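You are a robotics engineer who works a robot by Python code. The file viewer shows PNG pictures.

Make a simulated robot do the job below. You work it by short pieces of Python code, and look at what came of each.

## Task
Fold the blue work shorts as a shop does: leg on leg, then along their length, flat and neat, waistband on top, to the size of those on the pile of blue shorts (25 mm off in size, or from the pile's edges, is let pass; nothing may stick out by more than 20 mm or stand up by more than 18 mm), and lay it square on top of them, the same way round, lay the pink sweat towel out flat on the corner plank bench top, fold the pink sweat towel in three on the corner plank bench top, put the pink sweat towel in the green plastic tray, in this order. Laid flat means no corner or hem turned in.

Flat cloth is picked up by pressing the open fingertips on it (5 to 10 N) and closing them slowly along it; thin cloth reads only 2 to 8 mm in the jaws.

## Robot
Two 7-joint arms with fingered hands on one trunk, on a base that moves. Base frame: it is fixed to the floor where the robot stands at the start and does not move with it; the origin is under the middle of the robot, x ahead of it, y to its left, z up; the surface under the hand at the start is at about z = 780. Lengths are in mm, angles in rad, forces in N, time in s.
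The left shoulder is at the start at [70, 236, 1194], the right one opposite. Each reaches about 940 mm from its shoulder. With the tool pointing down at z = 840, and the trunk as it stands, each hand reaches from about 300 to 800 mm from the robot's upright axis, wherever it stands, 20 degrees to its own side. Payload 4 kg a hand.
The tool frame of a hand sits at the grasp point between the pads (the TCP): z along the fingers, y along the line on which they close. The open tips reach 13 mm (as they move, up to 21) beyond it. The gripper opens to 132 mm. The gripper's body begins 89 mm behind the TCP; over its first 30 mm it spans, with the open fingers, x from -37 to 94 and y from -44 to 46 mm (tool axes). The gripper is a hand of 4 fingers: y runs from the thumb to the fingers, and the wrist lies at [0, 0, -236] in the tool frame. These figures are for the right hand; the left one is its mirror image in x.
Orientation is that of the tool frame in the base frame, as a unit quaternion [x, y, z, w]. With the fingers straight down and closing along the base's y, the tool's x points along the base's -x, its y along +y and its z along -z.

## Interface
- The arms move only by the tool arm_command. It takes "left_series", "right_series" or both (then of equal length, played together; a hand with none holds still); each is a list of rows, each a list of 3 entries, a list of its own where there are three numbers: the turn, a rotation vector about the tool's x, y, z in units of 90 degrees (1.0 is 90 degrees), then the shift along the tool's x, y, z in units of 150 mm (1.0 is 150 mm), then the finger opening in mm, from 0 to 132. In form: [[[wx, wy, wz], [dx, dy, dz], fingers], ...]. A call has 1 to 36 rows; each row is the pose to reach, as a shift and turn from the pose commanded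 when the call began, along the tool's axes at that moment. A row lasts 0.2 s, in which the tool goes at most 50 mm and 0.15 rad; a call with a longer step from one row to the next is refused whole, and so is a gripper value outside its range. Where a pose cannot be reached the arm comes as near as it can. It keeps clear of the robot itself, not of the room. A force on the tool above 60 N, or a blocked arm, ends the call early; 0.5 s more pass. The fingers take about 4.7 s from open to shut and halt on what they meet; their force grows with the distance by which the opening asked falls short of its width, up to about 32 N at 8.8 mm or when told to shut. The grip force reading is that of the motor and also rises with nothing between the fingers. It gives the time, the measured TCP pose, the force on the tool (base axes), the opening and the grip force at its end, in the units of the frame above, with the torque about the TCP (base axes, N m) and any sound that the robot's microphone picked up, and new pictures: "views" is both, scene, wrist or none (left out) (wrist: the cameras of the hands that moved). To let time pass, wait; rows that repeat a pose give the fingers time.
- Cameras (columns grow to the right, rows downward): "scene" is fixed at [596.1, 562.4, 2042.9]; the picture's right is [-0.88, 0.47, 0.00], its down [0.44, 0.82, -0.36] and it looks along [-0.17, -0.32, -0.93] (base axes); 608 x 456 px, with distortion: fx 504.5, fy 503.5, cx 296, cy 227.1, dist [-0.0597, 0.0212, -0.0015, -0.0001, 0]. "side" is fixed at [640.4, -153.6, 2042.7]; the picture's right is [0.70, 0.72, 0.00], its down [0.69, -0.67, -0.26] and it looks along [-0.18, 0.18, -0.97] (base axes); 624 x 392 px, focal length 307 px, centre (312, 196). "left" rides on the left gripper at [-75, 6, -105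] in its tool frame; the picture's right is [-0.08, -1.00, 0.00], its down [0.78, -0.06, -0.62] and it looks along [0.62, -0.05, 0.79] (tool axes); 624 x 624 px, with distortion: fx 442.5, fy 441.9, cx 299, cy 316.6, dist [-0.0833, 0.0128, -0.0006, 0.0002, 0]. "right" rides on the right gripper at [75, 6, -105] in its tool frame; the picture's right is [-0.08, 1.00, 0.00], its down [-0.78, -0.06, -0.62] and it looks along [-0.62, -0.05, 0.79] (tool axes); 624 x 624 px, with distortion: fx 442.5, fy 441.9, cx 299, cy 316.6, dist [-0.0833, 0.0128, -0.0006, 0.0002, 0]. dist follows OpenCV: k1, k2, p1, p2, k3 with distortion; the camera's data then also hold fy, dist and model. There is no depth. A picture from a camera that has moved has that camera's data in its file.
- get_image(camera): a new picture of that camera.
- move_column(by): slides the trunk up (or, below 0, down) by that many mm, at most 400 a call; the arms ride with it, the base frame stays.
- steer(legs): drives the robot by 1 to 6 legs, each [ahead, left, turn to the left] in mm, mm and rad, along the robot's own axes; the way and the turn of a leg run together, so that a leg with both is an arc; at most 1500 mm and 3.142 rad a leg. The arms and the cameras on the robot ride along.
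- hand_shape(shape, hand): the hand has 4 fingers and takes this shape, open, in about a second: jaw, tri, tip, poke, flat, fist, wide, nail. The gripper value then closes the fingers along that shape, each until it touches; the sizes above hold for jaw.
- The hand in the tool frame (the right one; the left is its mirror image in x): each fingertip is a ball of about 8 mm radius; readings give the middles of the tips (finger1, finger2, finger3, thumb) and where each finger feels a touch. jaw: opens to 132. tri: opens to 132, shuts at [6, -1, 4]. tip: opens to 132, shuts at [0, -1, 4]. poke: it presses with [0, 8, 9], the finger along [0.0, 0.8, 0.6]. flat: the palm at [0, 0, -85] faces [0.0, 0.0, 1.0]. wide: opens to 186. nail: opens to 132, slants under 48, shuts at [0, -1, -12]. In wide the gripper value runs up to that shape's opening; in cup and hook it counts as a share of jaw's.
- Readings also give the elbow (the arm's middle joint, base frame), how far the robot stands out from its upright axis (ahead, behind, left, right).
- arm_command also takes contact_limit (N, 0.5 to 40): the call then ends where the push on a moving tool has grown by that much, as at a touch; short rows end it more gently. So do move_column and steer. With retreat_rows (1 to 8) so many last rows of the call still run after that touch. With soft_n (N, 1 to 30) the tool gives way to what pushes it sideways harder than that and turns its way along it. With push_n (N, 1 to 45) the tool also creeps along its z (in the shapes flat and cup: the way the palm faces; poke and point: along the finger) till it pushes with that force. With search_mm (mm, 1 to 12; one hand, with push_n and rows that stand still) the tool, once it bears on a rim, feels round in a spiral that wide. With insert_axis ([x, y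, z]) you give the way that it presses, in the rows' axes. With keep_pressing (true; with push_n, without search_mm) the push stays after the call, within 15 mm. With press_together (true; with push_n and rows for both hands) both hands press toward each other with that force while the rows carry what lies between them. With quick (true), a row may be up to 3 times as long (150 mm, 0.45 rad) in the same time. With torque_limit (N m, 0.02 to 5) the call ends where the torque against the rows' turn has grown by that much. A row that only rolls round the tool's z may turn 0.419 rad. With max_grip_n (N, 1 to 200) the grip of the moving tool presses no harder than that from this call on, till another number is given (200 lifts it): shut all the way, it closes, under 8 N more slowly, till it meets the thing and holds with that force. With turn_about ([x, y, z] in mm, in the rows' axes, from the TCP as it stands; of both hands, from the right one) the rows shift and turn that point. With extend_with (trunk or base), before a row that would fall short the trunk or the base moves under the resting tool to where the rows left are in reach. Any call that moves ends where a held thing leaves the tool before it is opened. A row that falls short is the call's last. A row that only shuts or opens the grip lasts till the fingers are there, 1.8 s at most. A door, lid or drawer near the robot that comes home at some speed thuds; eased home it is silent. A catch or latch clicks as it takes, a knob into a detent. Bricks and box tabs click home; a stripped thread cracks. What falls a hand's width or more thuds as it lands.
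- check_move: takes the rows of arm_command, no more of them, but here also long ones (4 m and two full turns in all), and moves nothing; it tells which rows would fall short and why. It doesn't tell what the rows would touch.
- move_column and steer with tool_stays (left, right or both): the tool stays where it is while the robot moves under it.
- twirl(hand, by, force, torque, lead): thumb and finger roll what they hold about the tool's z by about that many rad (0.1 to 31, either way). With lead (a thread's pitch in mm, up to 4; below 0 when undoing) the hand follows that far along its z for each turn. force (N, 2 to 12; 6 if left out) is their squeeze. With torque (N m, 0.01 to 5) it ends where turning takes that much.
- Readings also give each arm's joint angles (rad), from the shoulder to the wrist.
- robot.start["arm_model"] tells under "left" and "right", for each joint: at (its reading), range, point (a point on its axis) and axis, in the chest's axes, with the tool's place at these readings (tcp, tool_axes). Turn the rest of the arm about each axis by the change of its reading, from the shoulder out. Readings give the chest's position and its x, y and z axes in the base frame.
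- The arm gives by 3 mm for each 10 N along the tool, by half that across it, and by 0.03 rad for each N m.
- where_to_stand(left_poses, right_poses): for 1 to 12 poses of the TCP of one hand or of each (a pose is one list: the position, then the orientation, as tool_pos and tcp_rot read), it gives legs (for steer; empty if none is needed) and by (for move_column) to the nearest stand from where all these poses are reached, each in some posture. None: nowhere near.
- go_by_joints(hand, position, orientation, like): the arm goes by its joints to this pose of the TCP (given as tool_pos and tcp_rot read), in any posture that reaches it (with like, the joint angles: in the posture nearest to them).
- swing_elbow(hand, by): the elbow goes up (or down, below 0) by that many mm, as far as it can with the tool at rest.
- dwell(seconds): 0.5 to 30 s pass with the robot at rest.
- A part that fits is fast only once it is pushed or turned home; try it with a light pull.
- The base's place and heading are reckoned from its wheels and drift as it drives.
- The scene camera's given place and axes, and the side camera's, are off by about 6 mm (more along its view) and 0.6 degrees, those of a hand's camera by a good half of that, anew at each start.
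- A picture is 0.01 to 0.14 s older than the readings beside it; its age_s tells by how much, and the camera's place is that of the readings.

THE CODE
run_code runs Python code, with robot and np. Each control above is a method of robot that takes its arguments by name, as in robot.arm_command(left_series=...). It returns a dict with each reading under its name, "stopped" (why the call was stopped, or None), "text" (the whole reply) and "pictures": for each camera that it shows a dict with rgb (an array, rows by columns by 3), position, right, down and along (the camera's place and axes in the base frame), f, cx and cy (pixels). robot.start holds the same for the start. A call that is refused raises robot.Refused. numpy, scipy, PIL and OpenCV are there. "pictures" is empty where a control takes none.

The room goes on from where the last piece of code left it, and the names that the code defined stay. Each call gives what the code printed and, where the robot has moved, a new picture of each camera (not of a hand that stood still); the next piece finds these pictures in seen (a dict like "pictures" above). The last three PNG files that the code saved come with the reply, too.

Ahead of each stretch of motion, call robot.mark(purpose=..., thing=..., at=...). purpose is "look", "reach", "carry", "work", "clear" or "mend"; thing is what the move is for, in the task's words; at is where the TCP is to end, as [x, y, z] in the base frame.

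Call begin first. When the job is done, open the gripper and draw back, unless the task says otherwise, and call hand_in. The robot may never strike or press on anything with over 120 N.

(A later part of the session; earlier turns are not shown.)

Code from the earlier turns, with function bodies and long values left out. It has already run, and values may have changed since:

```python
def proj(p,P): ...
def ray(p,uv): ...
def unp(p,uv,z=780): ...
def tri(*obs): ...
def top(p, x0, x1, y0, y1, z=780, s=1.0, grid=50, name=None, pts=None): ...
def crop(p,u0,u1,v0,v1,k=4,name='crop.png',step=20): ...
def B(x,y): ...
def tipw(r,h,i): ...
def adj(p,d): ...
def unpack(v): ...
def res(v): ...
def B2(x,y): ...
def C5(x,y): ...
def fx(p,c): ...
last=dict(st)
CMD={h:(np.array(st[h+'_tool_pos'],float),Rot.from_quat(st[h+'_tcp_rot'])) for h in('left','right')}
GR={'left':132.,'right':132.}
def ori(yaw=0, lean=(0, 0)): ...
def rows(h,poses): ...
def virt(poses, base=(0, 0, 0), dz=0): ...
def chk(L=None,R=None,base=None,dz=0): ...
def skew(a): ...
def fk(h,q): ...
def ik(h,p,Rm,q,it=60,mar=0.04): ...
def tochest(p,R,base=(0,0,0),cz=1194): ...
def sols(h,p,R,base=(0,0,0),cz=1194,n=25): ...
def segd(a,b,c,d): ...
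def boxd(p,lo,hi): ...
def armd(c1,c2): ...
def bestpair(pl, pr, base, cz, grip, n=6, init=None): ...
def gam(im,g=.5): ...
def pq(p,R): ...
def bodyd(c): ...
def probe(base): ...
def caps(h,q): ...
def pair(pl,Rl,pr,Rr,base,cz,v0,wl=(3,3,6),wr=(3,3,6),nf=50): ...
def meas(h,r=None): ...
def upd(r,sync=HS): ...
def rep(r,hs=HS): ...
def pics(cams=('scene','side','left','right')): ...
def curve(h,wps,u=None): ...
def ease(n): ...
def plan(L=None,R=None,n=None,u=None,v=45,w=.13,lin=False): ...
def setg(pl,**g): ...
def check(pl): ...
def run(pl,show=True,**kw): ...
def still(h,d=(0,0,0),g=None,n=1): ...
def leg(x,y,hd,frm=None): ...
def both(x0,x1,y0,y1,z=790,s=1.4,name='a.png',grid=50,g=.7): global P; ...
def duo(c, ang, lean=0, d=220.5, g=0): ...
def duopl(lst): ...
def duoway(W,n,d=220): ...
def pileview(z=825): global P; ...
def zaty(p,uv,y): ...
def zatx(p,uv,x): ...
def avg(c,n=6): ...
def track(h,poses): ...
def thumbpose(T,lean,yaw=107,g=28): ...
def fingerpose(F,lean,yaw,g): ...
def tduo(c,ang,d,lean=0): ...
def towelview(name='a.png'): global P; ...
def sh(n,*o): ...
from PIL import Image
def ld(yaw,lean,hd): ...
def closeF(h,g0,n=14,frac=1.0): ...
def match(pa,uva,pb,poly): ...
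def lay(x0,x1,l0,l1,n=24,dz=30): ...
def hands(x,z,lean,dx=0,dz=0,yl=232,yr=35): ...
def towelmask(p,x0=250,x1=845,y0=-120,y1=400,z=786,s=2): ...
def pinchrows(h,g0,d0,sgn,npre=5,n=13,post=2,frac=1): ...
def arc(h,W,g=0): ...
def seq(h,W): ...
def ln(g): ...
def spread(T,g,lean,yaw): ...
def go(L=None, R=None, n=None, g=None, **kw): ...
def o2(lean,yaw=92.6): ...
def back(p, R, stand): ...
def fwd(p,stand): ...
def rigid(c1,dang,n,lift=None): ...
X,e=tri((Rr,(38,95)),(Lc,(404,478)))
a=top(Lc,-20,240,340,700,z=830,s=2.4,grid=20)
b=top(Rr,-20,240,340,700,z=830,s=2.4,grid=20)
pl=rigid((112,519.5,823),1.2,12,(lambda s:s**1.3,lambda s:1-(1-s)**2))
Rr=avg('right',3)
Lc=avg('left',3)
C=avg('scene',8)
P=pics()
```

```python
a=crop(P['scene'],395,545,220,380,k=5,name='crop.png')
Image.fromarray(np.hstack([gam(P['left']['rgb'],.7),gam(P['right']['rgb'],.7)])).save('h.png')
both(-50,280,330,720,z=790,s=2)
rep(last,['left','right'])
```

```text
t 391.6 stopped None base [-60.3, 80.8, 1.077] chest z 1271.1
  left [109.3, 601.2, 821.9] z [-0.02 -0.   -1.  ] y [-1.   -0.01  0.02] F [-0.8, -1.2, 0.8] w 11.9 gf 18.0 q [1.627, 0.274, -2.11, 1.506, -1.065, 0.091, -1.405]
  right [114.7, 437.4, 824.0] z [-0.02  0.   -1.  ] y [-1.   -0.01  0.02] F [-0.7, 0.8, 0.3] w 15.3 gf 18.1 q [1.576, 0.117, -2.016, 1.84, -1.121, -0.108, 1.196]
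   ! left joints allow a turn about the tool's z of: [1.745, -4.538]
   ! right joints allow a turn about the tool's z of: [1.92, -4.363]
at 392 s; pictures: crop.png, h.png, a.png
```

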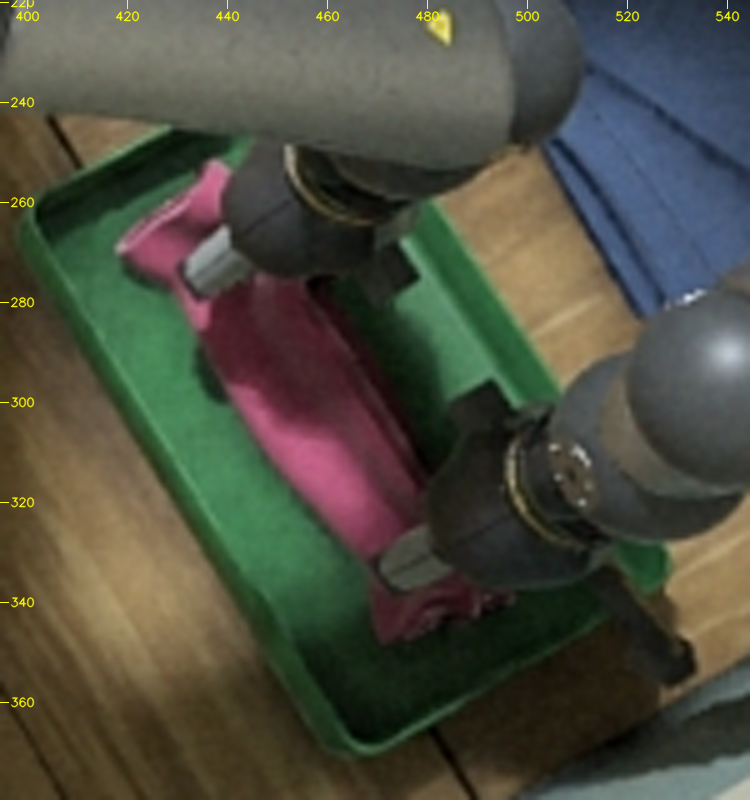

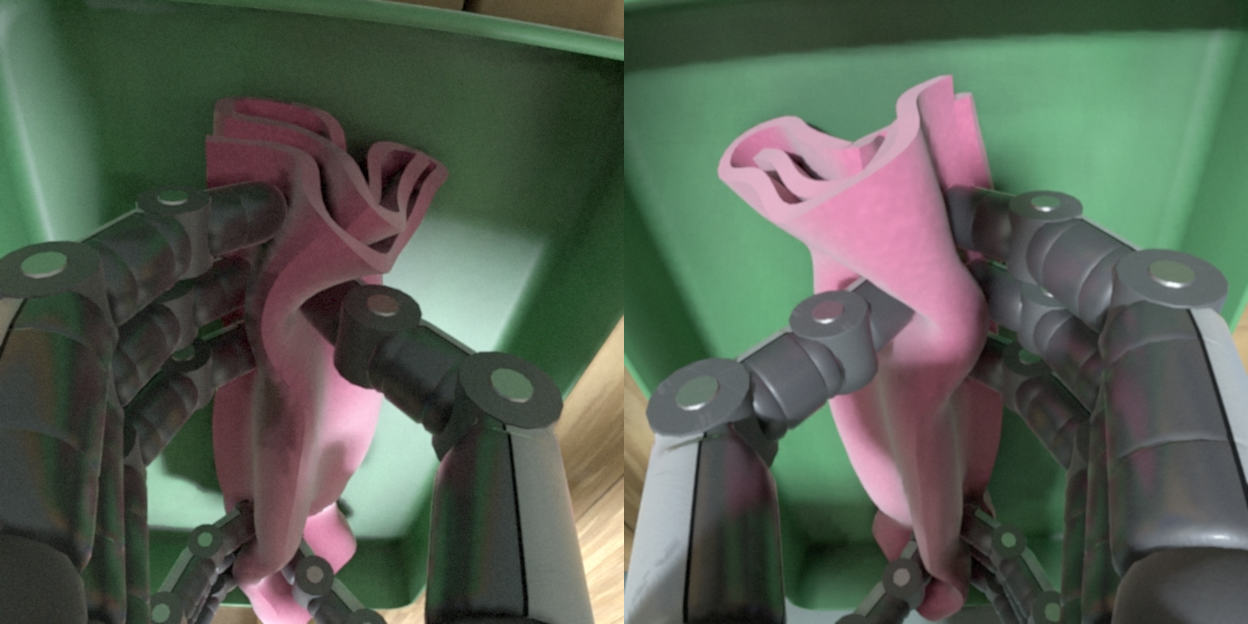

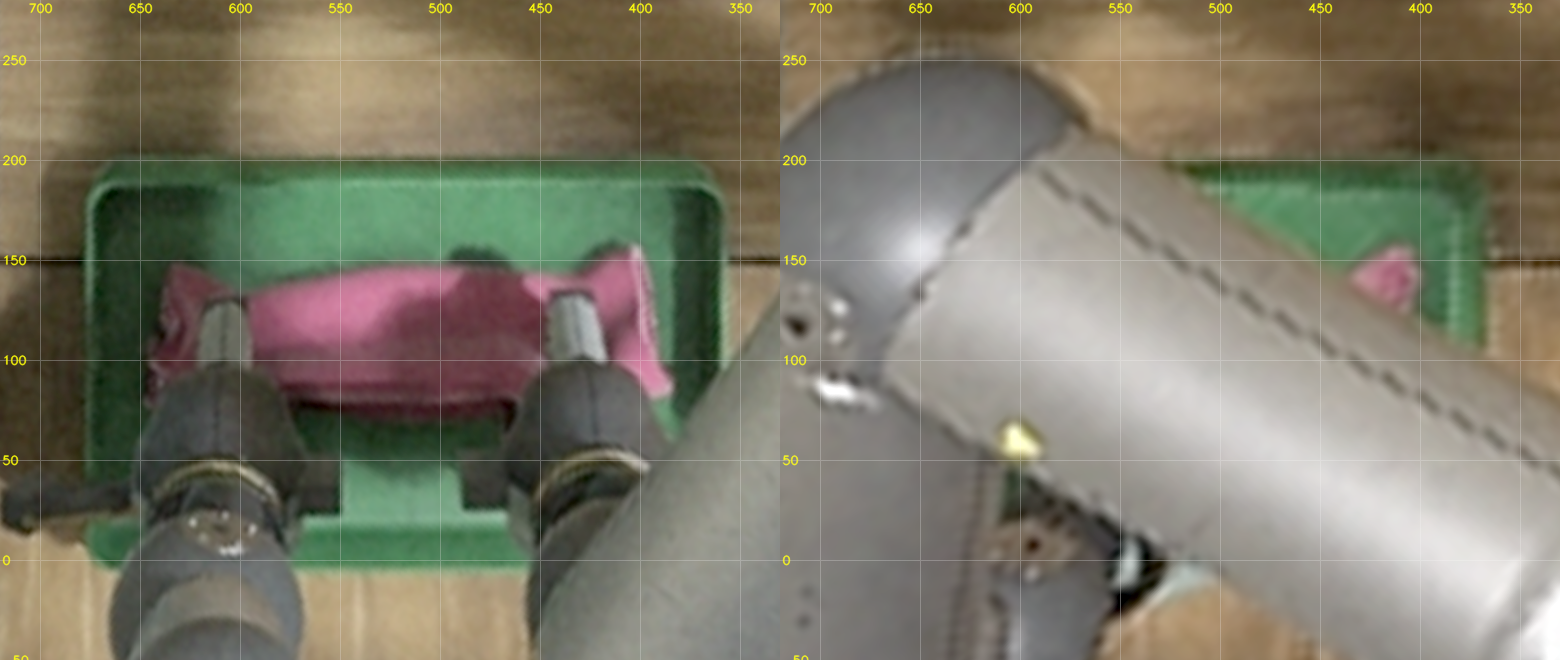

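```python
robot.mark(purpose='carry',thing='pink sweat towel',at=[112,520,807])
pl={}
for h in('left','right'):
    p,R=CMD[h]; pl[h]=[(np.array([p[0],p[1],p[2]+(807.5-p[2])*s]),R,0) for s in ease(6)]
r=run(pl,contact_limit=6)
P=pics()
a=crop(P['scene'],395,545,220,380,k=5,name='crop.png')
Image.fromarray(np.hstack([gam(P['left']['rgb'],.7),gam(P['right']['rgb'],.7)])).save('h.png')
```

```text
t 393.7 stopped stopped in row 6 (left hand): the force on the tool changed by as much as was asked; the commanded pose now lies on the row's line, as far along as the tool got base [-60.3, 80.8, 1.077] chest z 1271.1
  left [108.6, 601.3, 815.2] z [-0.02 -0.   -1.  ] y [-1.   -0.01  0.02] F [-1.2, -1.5, 3.0] w 12.2 gf 18.0 q [1.614, 0.271, -2.114, 1.492, -1.058, 0.086, -1.412]
  right [114.6, 437.4, 815.8] z [-0.02  0.   -1.  ] y [-1.   -0.01  0.02] F [-1.2, 1.7, 3.0] w 15.3 gf 17.9 q [1.559, 0.115, -2.023, 1.826, -1.112, -0.12, 1.183]
   ! left joints allow a turn about the tool's z of: [1.745, -4.538]
   ! right joints allow a turn about the tool's z of: [1.92, -4.363]
   ! stopped in row 6 (left hand): the force on the tool changed by as much as was asked; the commanded pose now lies on the row's line, as far along as the tool got
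at 394 s; pictures: scene, right, left, side, crop.png, h.png
```

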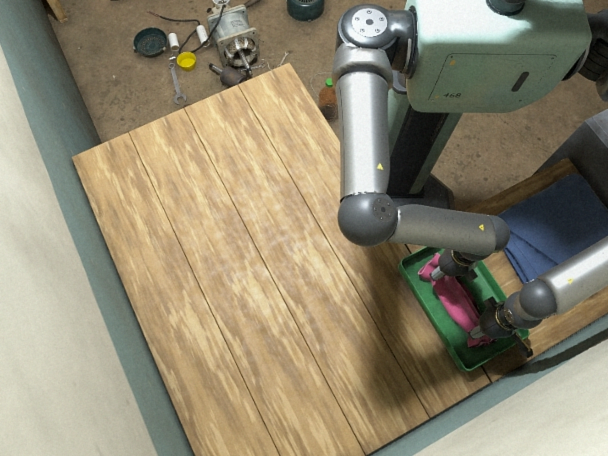

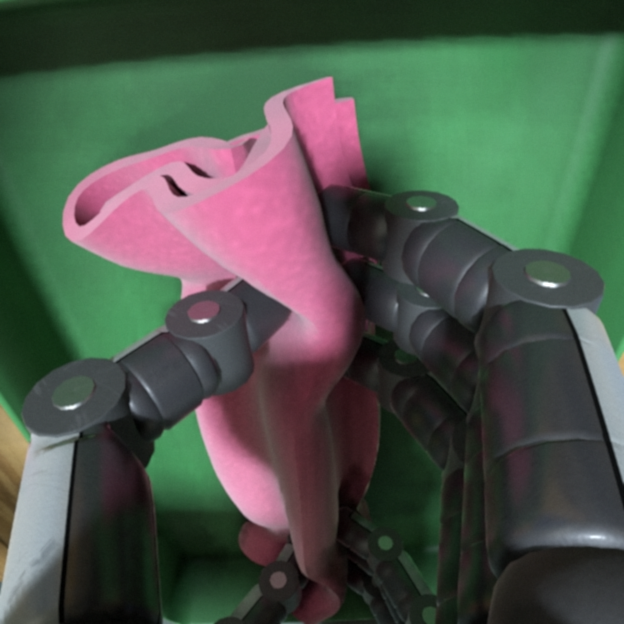

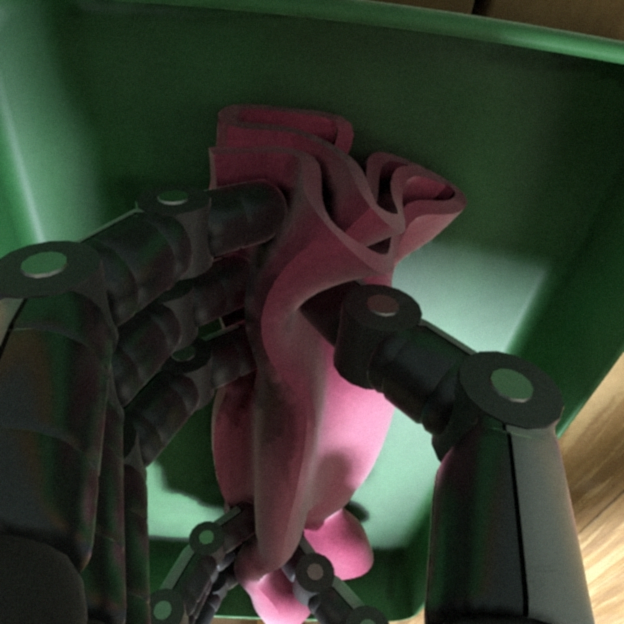

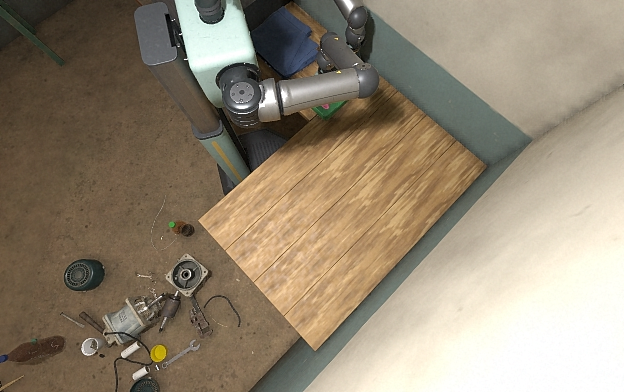

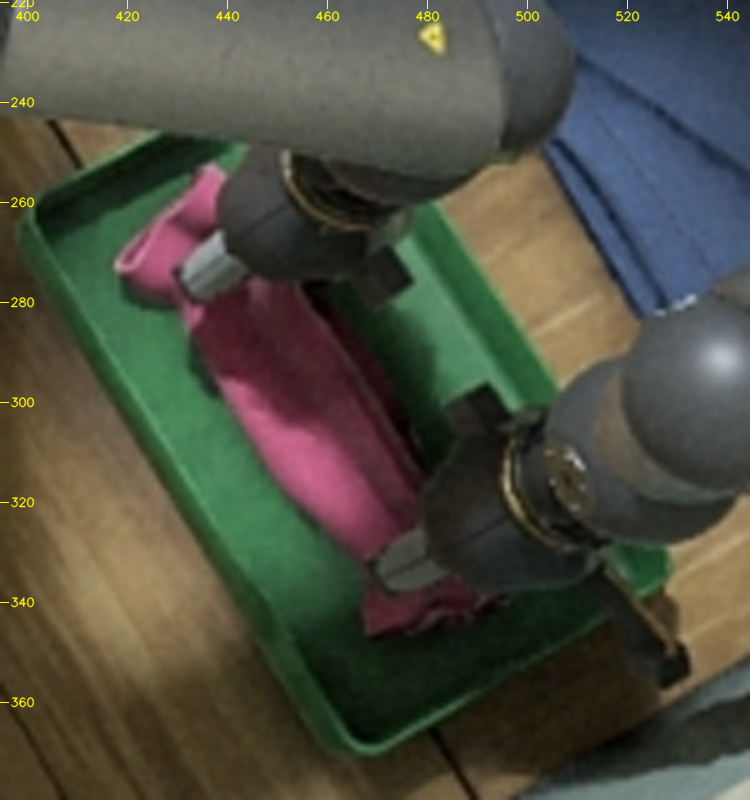

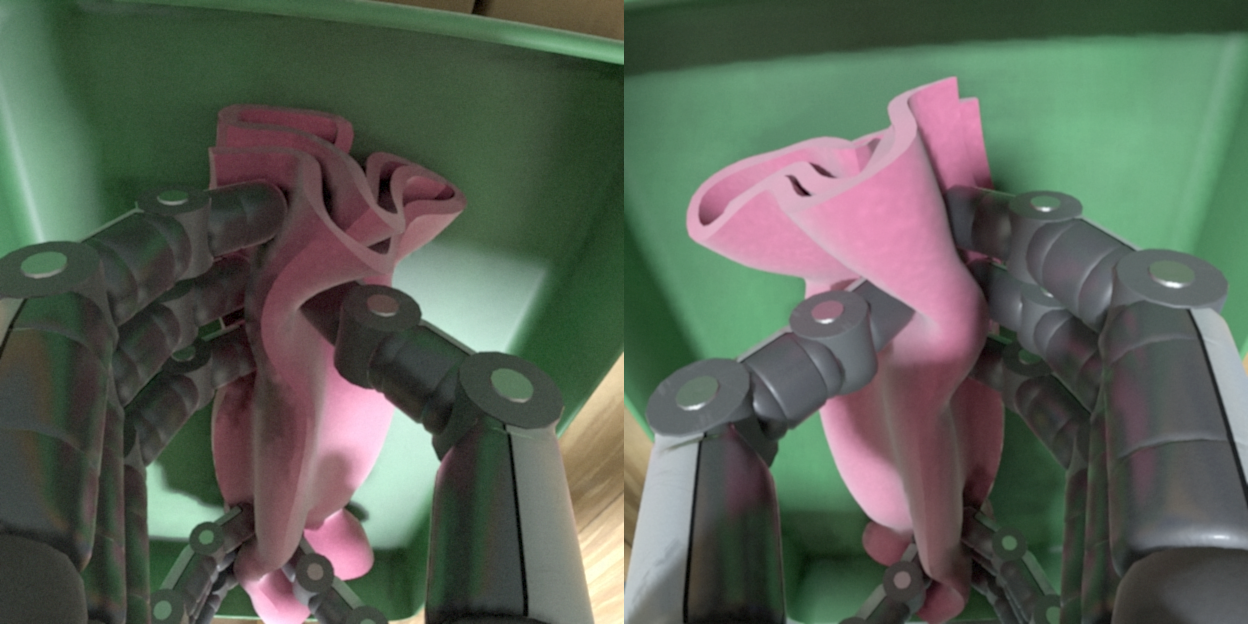

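```python
L_=avg('left',6); R_=avg('right',6); S_=avg('scene',8)
def cg(p,u0,u1,v0,v1,k,g=.55):
    q=dict(p); q['rgb']=gam(p['rgb'],g); return crop(q,u0,u1,v0,v1,k=k,name=None,step=40)
Image.fromarray(np.hstack([cg(L_,180,490,80,624,2),cg(R_,40,400,60,604,2)])).save('h.png')
Image.fromarray(cg(S_,405,505,240,360,9,.7)).save('crop.png')
Image.fromarray(gam(top(S_,0,220,350,690,z=792,s=4,grid=20),.7)).save('a.png')
for h in('left','right'): print(h,[np.round(tipw(last,h,i),1) for i in range(4)])
print(last['text'][:2500])
```

```text
left [array([ 97.8, 624.4, 811.5]), array([ 90.9, 600.7, 809.5]), array([ 97.1, 578.1, 812. ]), array([119.7, 601.5, 813.2])]
right [array([103.2, 413.7, 811.9]), array([ 97.2, 437.5, 811.2]), array([101.8, 459.5, 812.3]), array([126. , 437. , 814.7])]
t: 393.7
left_tool_pos: [108.6, 601.3, 815.2]
left_tcp_rot: [0.71, -0.705, -0.004, 0.007]
left_wrist_force: [-1.2, -1.5, 3.0]
left_moment: [-0.05, -0.16, -0.1]
left_gripper_width: 12.2
left_finger_force: 18.0
left_shape: jaw
left_fingertips: [[-23.2, 10.6, 3.8], [0.5, 17.6, 6.0], [23.1, 11.6, 3.5], [-0.1, -11.1, 1.8]]
left_joint angles: [1.614, 0.271, -2.114, 1.492, -1.058, 0.086, -1.412]
left_elbow: [-135.0, 586.9, 1270.0]
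right_tool_pos: [114.6, 437.4, 815.8]
right_tcp_rot: [0.71, -0.704, -0.009, 0.006]
right_wrist_force: [-1.2, 1.7, 3.0]
right_moment: [0.13, -0.11, -0.06]
right_gripper_width: 15.3
right_finger_force: 17.9
right_shape: jaw
right_fingertips: [[23.6, 11.5, 4.0], [-0.2, 17.3, 5.0], [-22.2, 12.5, 3.9], [0.5, -11.4, 0.9]]
right_joint angles: [1.559, 0.115, -2.023, 1.826, -1.112, -0.12, 1.183]
right_elbow: [353.1, 332.9, 1253.9]
left joints allow a turn about the tool's z of: [1.745, -4.538]
right joints allow a turn about the tool's z of: [1.92, -4.363]
trunk travel left (down, up): [-751.0, 189.0]
robot x, y, heading: [-60.3, 80.8, 1.077]
stands out: [630.0, 290.0, 380.0, 320.0]
chest position: [-61.1, 85.1, 1271.1]
chest axes: [[0.4724, 0.8814, -0.0035], [-0.8814, 0.4724, -0.0004], [0.0013, 0.0033, 1.0]]
stopped in row 6 (left hand): the force on the tool changed by as much as was asked; the commanded pose now lies on the row's line, as far along as the tool got
at 394 s; pictures: h.png, crop.png, a.png
```

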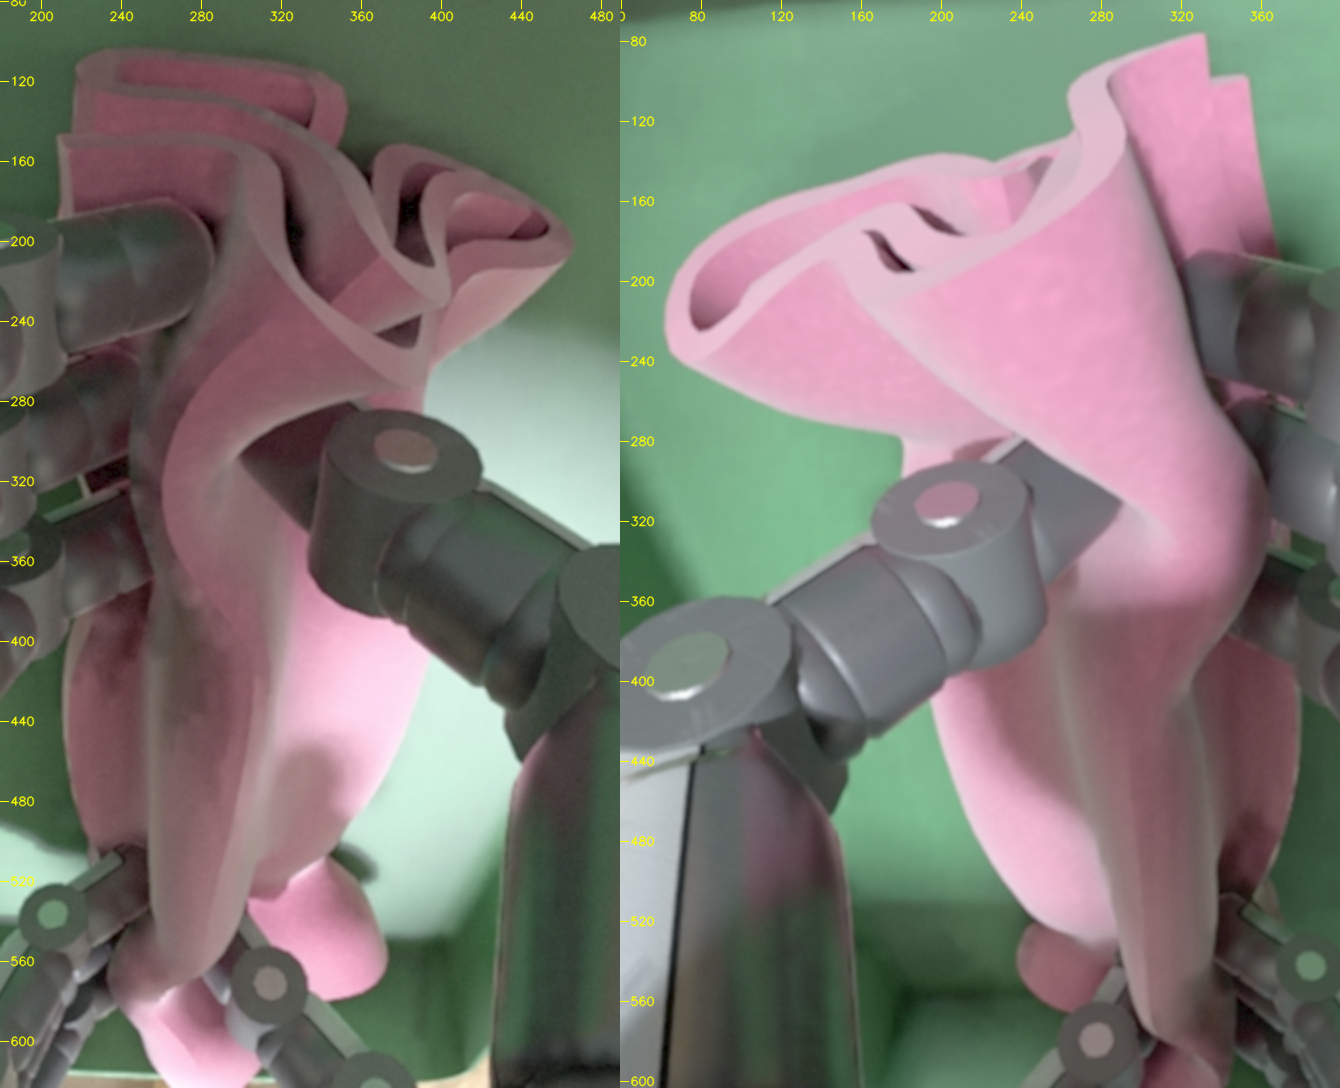

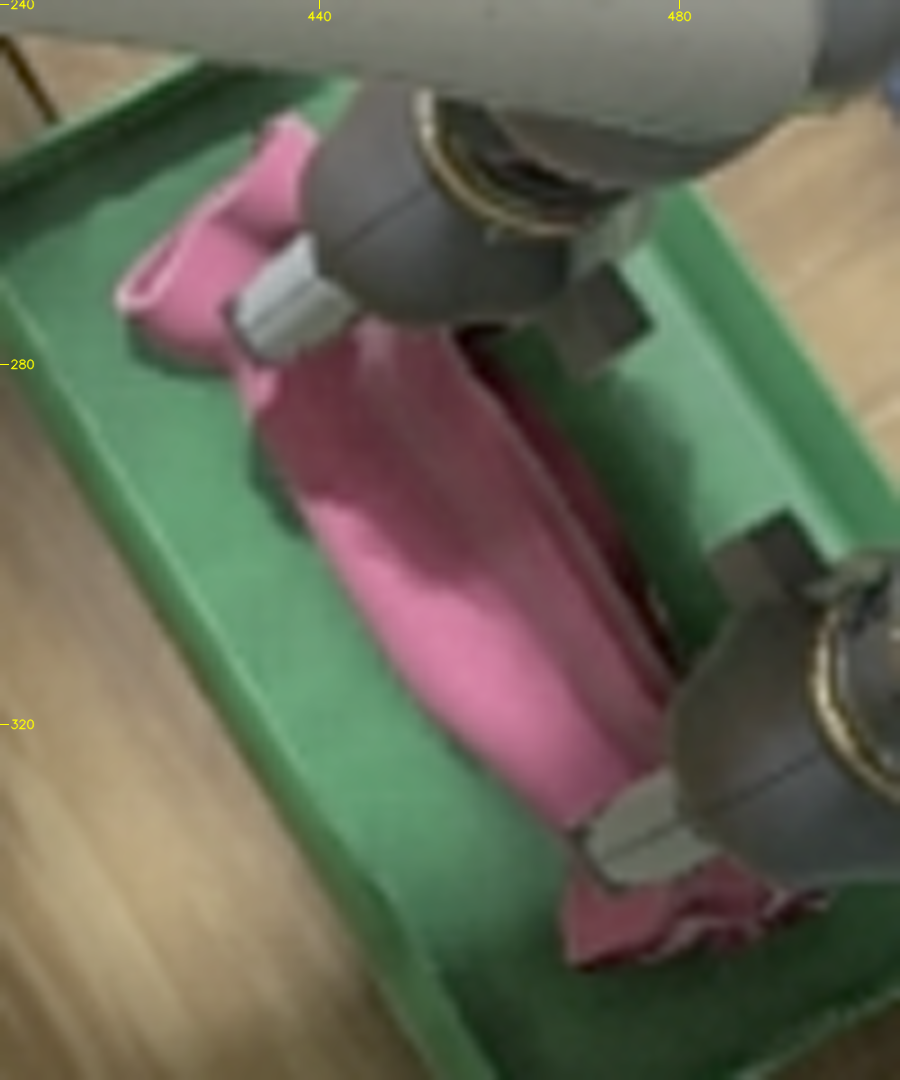

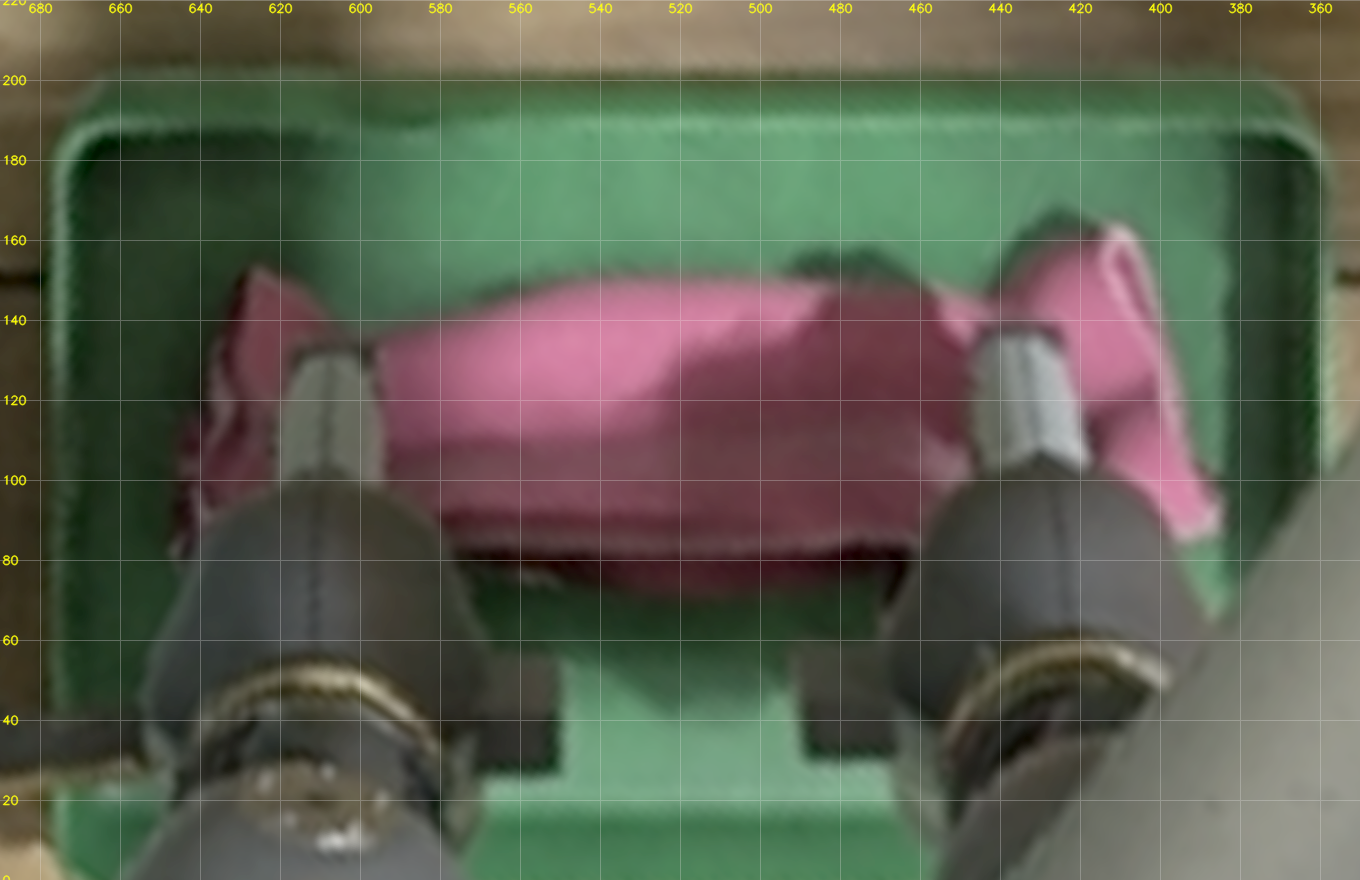

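```python
robot.mark(purpose='carry',thing='pink sweat towel',at=[112,520,807])
gs=np.linspace(18,48,7)
pl={h:[(CMD[h][0],CMD[h][1],float(g)) for g in gs] for h in('left','right')}
r=run(pl,push_n=4)
P=pics()
Image.fromarray(gam(top(P['scene'],0,220,350,690,z=792,s=3,grid=20),.7)).save('a.png')
Image.fromarray(np.hstack([gam(P['left']['rgb'],.6),gam(P['right']['rgb'],.7)])).save('h.png')
```

```text
t 396.5 stopped None base [-60.3, 80.8, 1.077] chest z 1271.1
  left [108.4, 602.2, 811.2] z [-0.02 -0.   -1.  ] y [-1.   -0.01  0.02] F [-1.3, 0.3, 1.5] w 50.0 gf 17.2 q [1.607, 0.269, -2.117, 1.484, -1.052, 0.082, -1.414]
  right [114.1, 436.6, 811.7] z [-0.02  0.   -1.  ] y [-1.   -0.01  0.02] F [-0.8, -0.6, 1.3] w 51.0 gf 9.8 q [1.552, 0.112, -2.028, 1.82, -1.11, -0.127, 1.18]
   ! left_mean force: [-0.82, -0.12, 1.99]
   ! right_mean force: [-0.87, -0.46, 1.88]
   ! left joints allow a turn about the tool's z of: [1.745, -4.538]
   ! right joints allow a turn about the tool's z of: [1.92, -4.363]
at 397 s; pictures: scene, right, left, side, a.png, h.png
```

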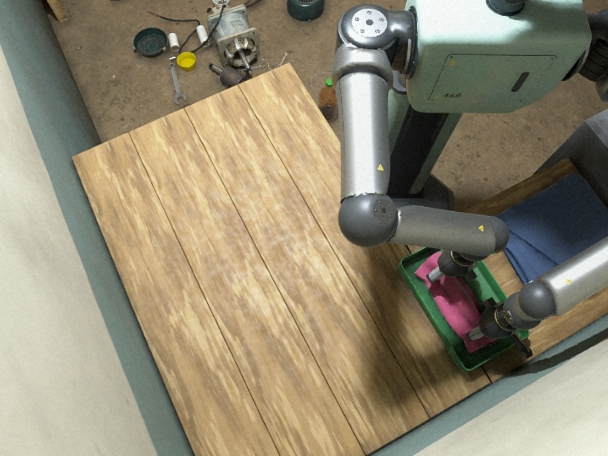

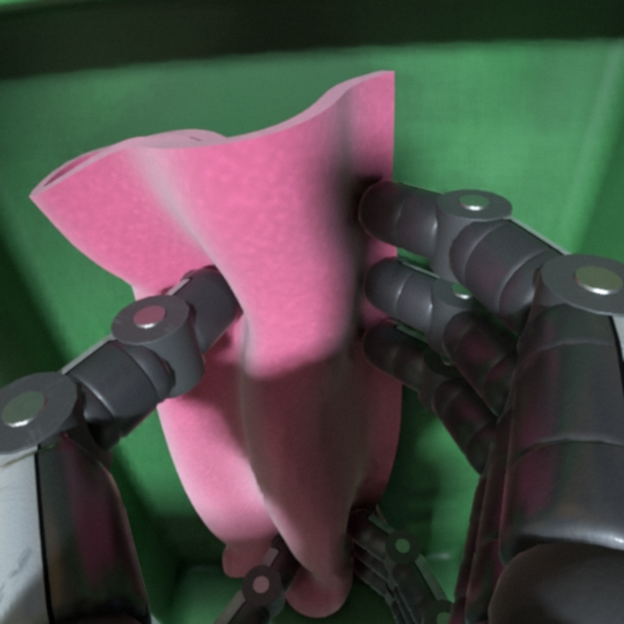

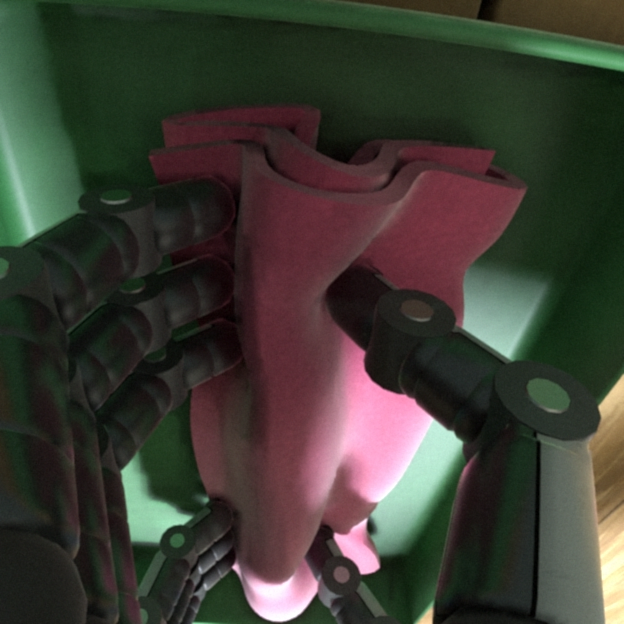

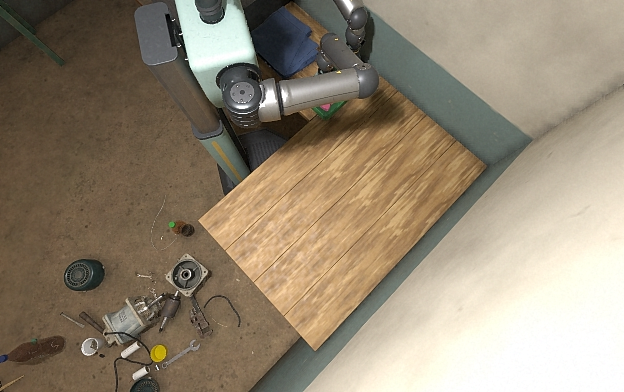

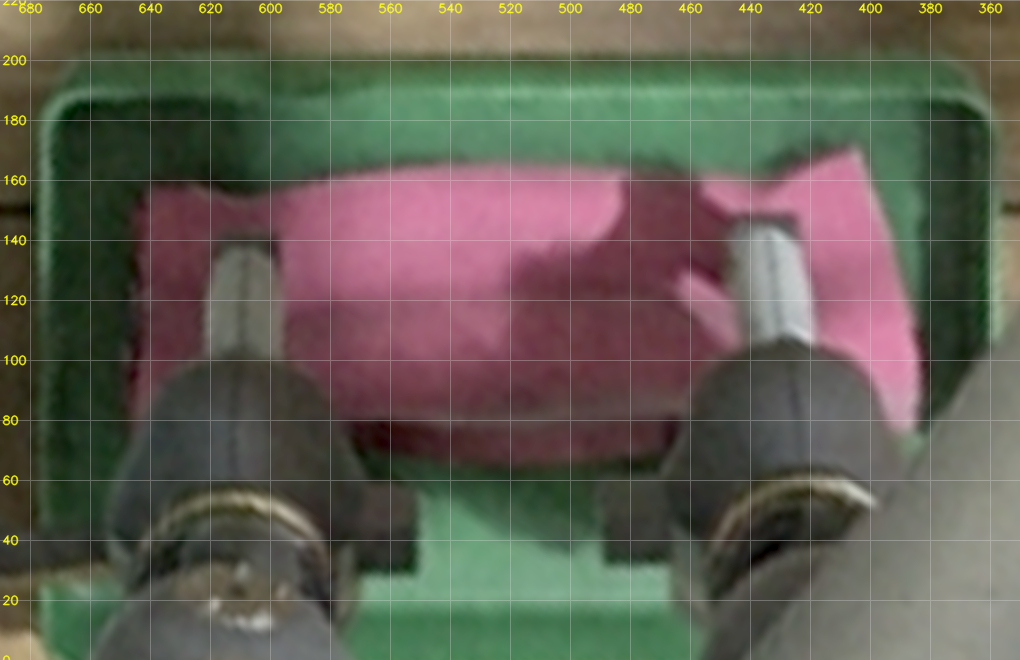

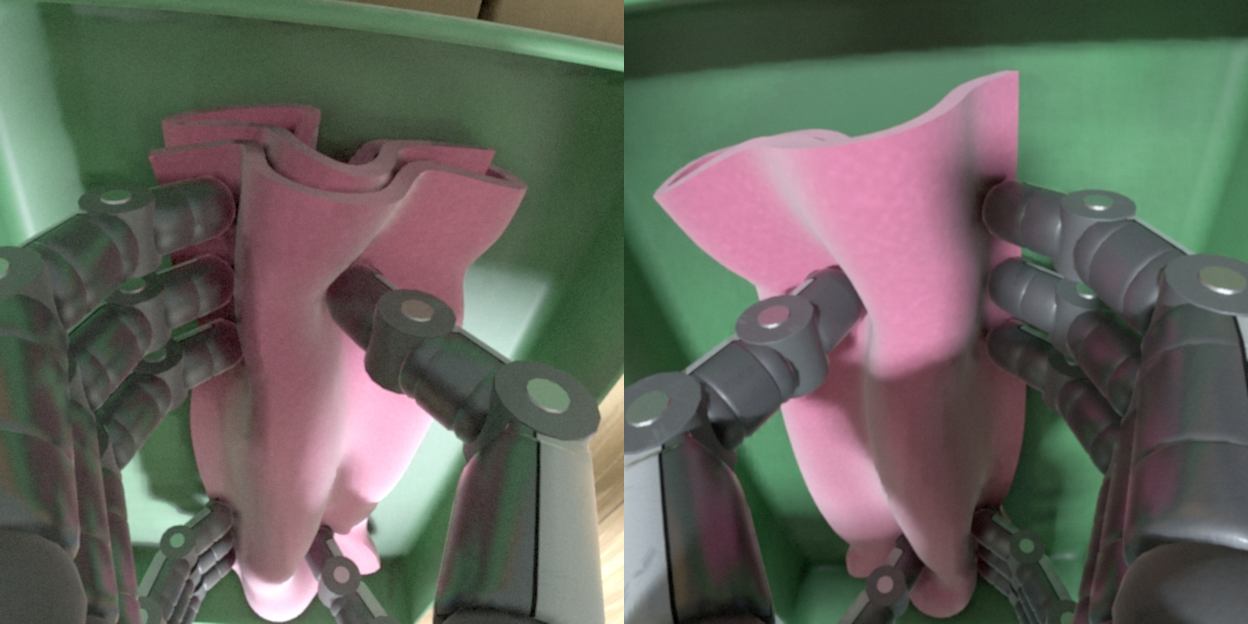

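```python
gs=[48,48,48]+list(np.linspace(53,82,7))
pl={h:[(CMD[h][0],CMD[h][1],float(g)) for g in gs] for h in('left','right')}
r=run(pl,push_n=6)
P=pics()
Image.fromarray(gam(top(P['scene'],0,220,350,690,z=792,s=3,grid=20),.7)).save('a.png')
Image.fromarray(np.hstack([gam(P['left']['rgb'],.6),gam(P['right']['rgb'],.7)])).save('h.png')
```

```text
t 402.4 stopped None base [-60.3, 80.8, 1.077] chest z 1271.2
  left [109.1, 602.0, 805.4] z [-0.01 -0.   -1.  ] y [-1.   -0.01  0.01] F [-2.3, 0.7, 5.6] w 81.9 gf 0.1 q [1.593, 0.271, -2.117, 1.477, -1.038, 0.072, -1.421]
  right [113.8, 437.2, 807.7] z [-0.02 -0.   -1.  ] y [-1.   -0.01  0.02] F [-2.4, -0.8, 7.1] w 83.0 gf 0.0 q [1.543, 0.105, -2.032, 1.805, -1.11, -0.129, 1.173]
   ! left_mean force: [-1.27, 0.3, 2.83]
   ! right_mean force: [-1.29, -0.69, 3.97]
   ! left joints allow a turn about the tool's z of: [1.745, -4.538]
   ! right joints allow a turn about the tool's z of: [1.92, -4.363]
at 402 s; pictures: scene, right, left, side, a.png, h.png
```

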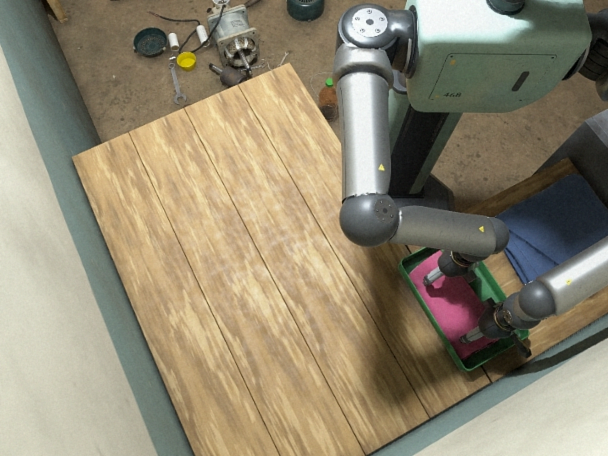

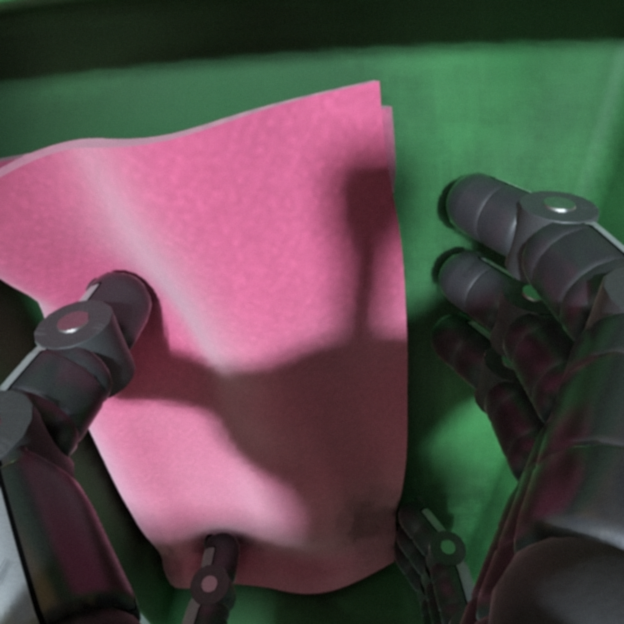

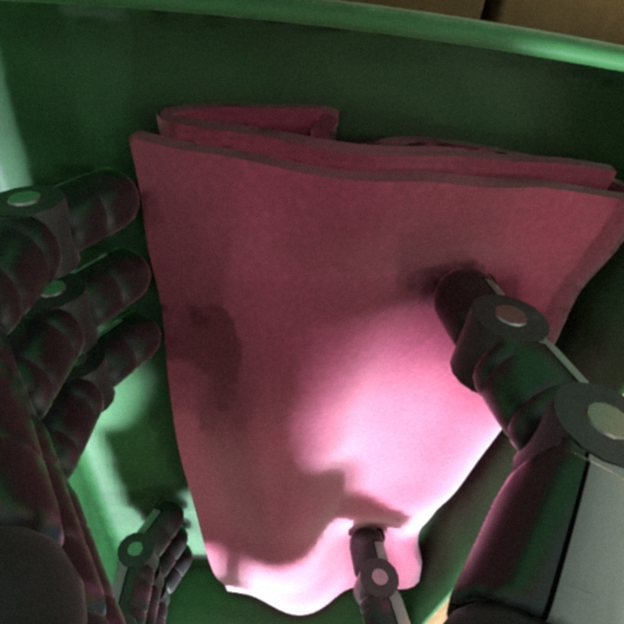

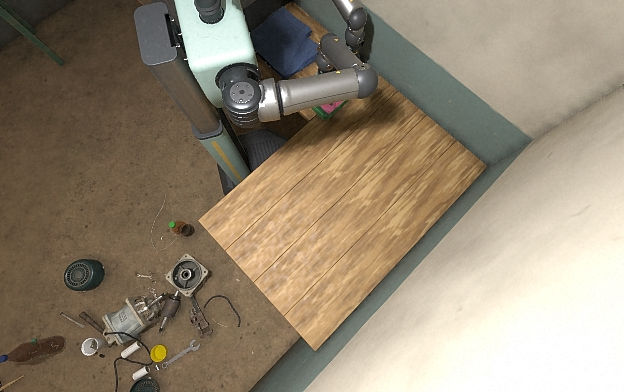

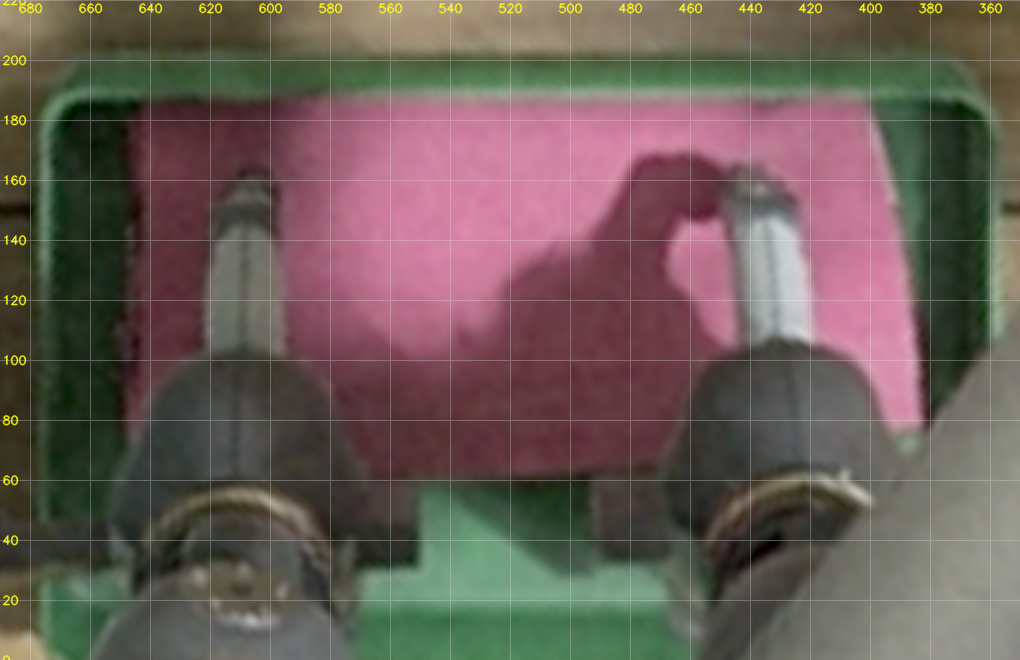

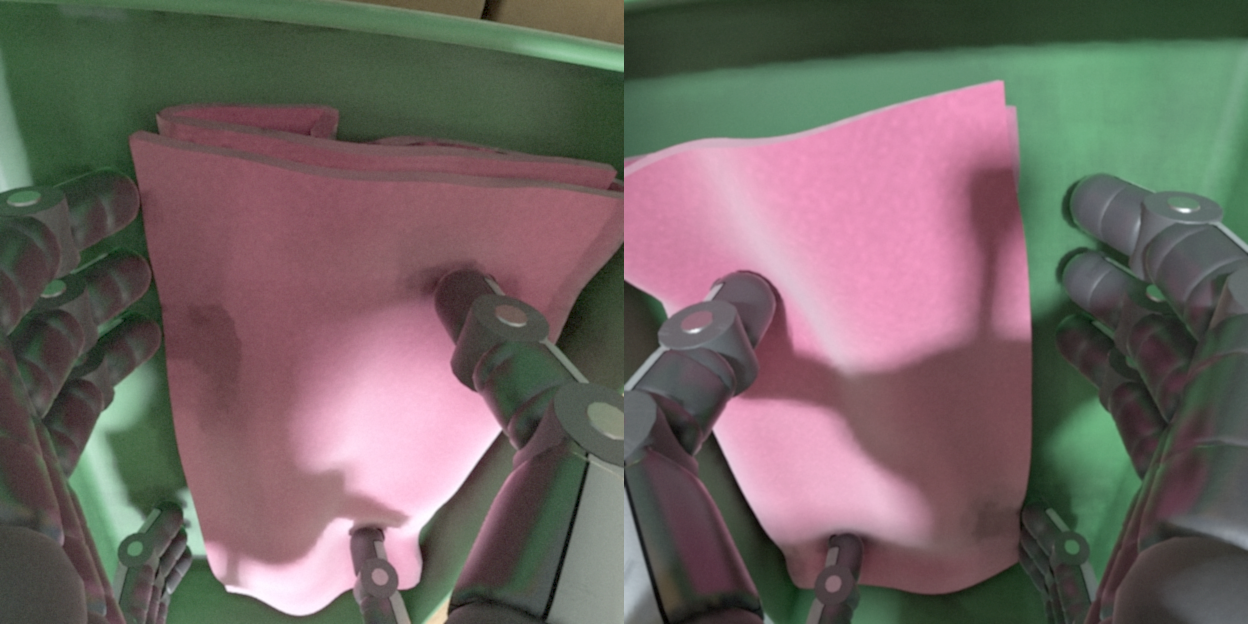

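```python
L_=avg('left',6); R_=avg('right',6); S_=avg('scene',8)
for z in(790,797):
    print(z,'L',[np.round(unp(L_,u,v,z),0).tolist() for u,v in[(132,133),(158,116),(336,110),(378,140),(612,168),(623,190),(560,340),(500,432),(420,530),(420,580),(222,583),(175,420)]])
    print(z,'R',[np.round(unp(R_,u,v,z),0).tolist() for u,v in[(379,81),(393,108),(0,160),(0,278),(42,302),(92,436),(160,545),(172,585),(396,562),(406,400)]])
Image.fromarray(np.vstack([cg(L_,110,624,70,250,3,.45),cg(L_,110,624,480,624,3,.9)])).save('h.png')
Image.fromarray(np.hstack([gam(top(L_,0,230,360,690,z=794,s=2.6,grid=20),.5),gam(top(R_,0,230,360,690,z=794,s=2.6,grid=20),.7)])).save('a.png')
for h in('left','right'): print(h,[np.round(tipw(last,h,i),1) for i in range(4)])
```

```text
Traceback (most recent call last):
  File "code142", line 3, in <module>
    print(z,'L',[np.round(unp(L_,u,v,z),0).tolist() for u,v in[(132,133),(158,116),(336,110),(378,140),(612,168),(623,190),(560,340),(500,432),(420,530),(420,580),(222,583),(175,420)]])
                          ~~~^^^^^^^^^^
TypeError: unp() takes from 2 to 3 positional arguments but 4 were given
at 402 s; pictures: none, as the robot has not moved
```

```python
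for z in(790,797):
    print(z,'L',[np.round(unp(L_,(u,v),z),0).tolist() for u,v in[(132,133),(158,116),(336,110),(378,140),(612,168),(623,190),(560,340),(500,432),(420,530),(420,580),(222,583),(175,420)]])
    print(z,'R',[np.round(unp(R_,(u,v),z),0).tolist() for u,v in[(379,81),(393,108),(0,160),(0,278),(42,302),(92,436),(160,545),(172,585),(396,562),(406,400)]])
Image.fromarray(np.vstack([cg(L_,110,624,70,250,3,.45),cg(L_,110,624,480,624,3,.9)])).save('h.png')
Image.fromarray(np.vstack([gam(top(L_,0,230,360,690,z=794,s=2.6,grid=20),.5),gam(top(R_,0,230,360,690,z=794,s=2.6,grid=20),.7)])).save('a.png')
for h in('left','right'): print(h,[np.round(tipw(last,h,i),1) for i in range(4)])
```

```text
790 L [[[62.0, 640.0, 790.0]], [[69.0, 645.0, 790.0]], [[114.0, 650.0, 790.0]], [[126.0, 644.0, 790.0]], [[194.0, 644.0, 790.0]], [[200.0, 638.0, 790.0]], [[207.0, 581.0, 790.0]], [[205.0, 527.0, 790.0]], [[194.0, 434.0, 790.0]], [[214.0, 361.0, 790.0]], [[78.0, 342.0, 790.0]], [[63.0, 522.0, 790.0]]]
790 R [[[90.0, 385.0, 790.0]], [[86.0, 391.0, 790.0]], [[197.0, 396.0, 790.0]], [[216.0, 435.0, 790.0]], [[205.0, 446.0, 790.0]], [[215.0, 521.0, 790.0]], [[214.0, 633.0, 790.0]], [[224.0, 698.0, 790.0]], [[65.0, 673.0, 790.0]], [[73.0, 508.0, 790.0]]]
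797 L [[[64.0, 643.0, 797.0]], [[71.0, 647.0, 797.0]], [[114.0, 652.0, 797.0]], [[125.0, 646.0, 797.0]], [[188.0, 646.0, 797.0]], [[195.0, 641.0, 797.0]], [[201.0, 587.0, 797.0]], [[199.0, 536.0, 797.0]], [[189.0, 448.0, 797.0]], [[208.0, 379.0, 797.0]], [[80.0, 362.0, 797.0]], [[66.0, 531.0, 797.0]]]
797 R [[[91.0, 383.0, 797.0]], [[87.0, 390.0, 797.0]], [[192.0, 394.0, 797.0]], [[210.0, 431.0, 797.0]], [[200.0, 441.0, 797.0]], [[209.0, 512.0, 797.0]], [[208.0, 618.0, 797.0]], [[217.0, 679.0, 797.0]], [[68.0, 655.0, 797.0]], [[76.0, 499.0, 797.0]]]
left [array([ 60.2, 624.5, 800. ]), array([ 59.3, 600.8, 801.1]), array([ 61.9, 578.2, 800.8]), array([160.7, 602.4, 800.7])]
right [array([ 64.9, 414.2, 803.8]), array([ 64.9, 437.5, 803.4]), array([ 64.4, 460.5, 803. ]), array([167.7, 437.3, 802.5])]
at 402 s; pictures: h.png, a.png
```

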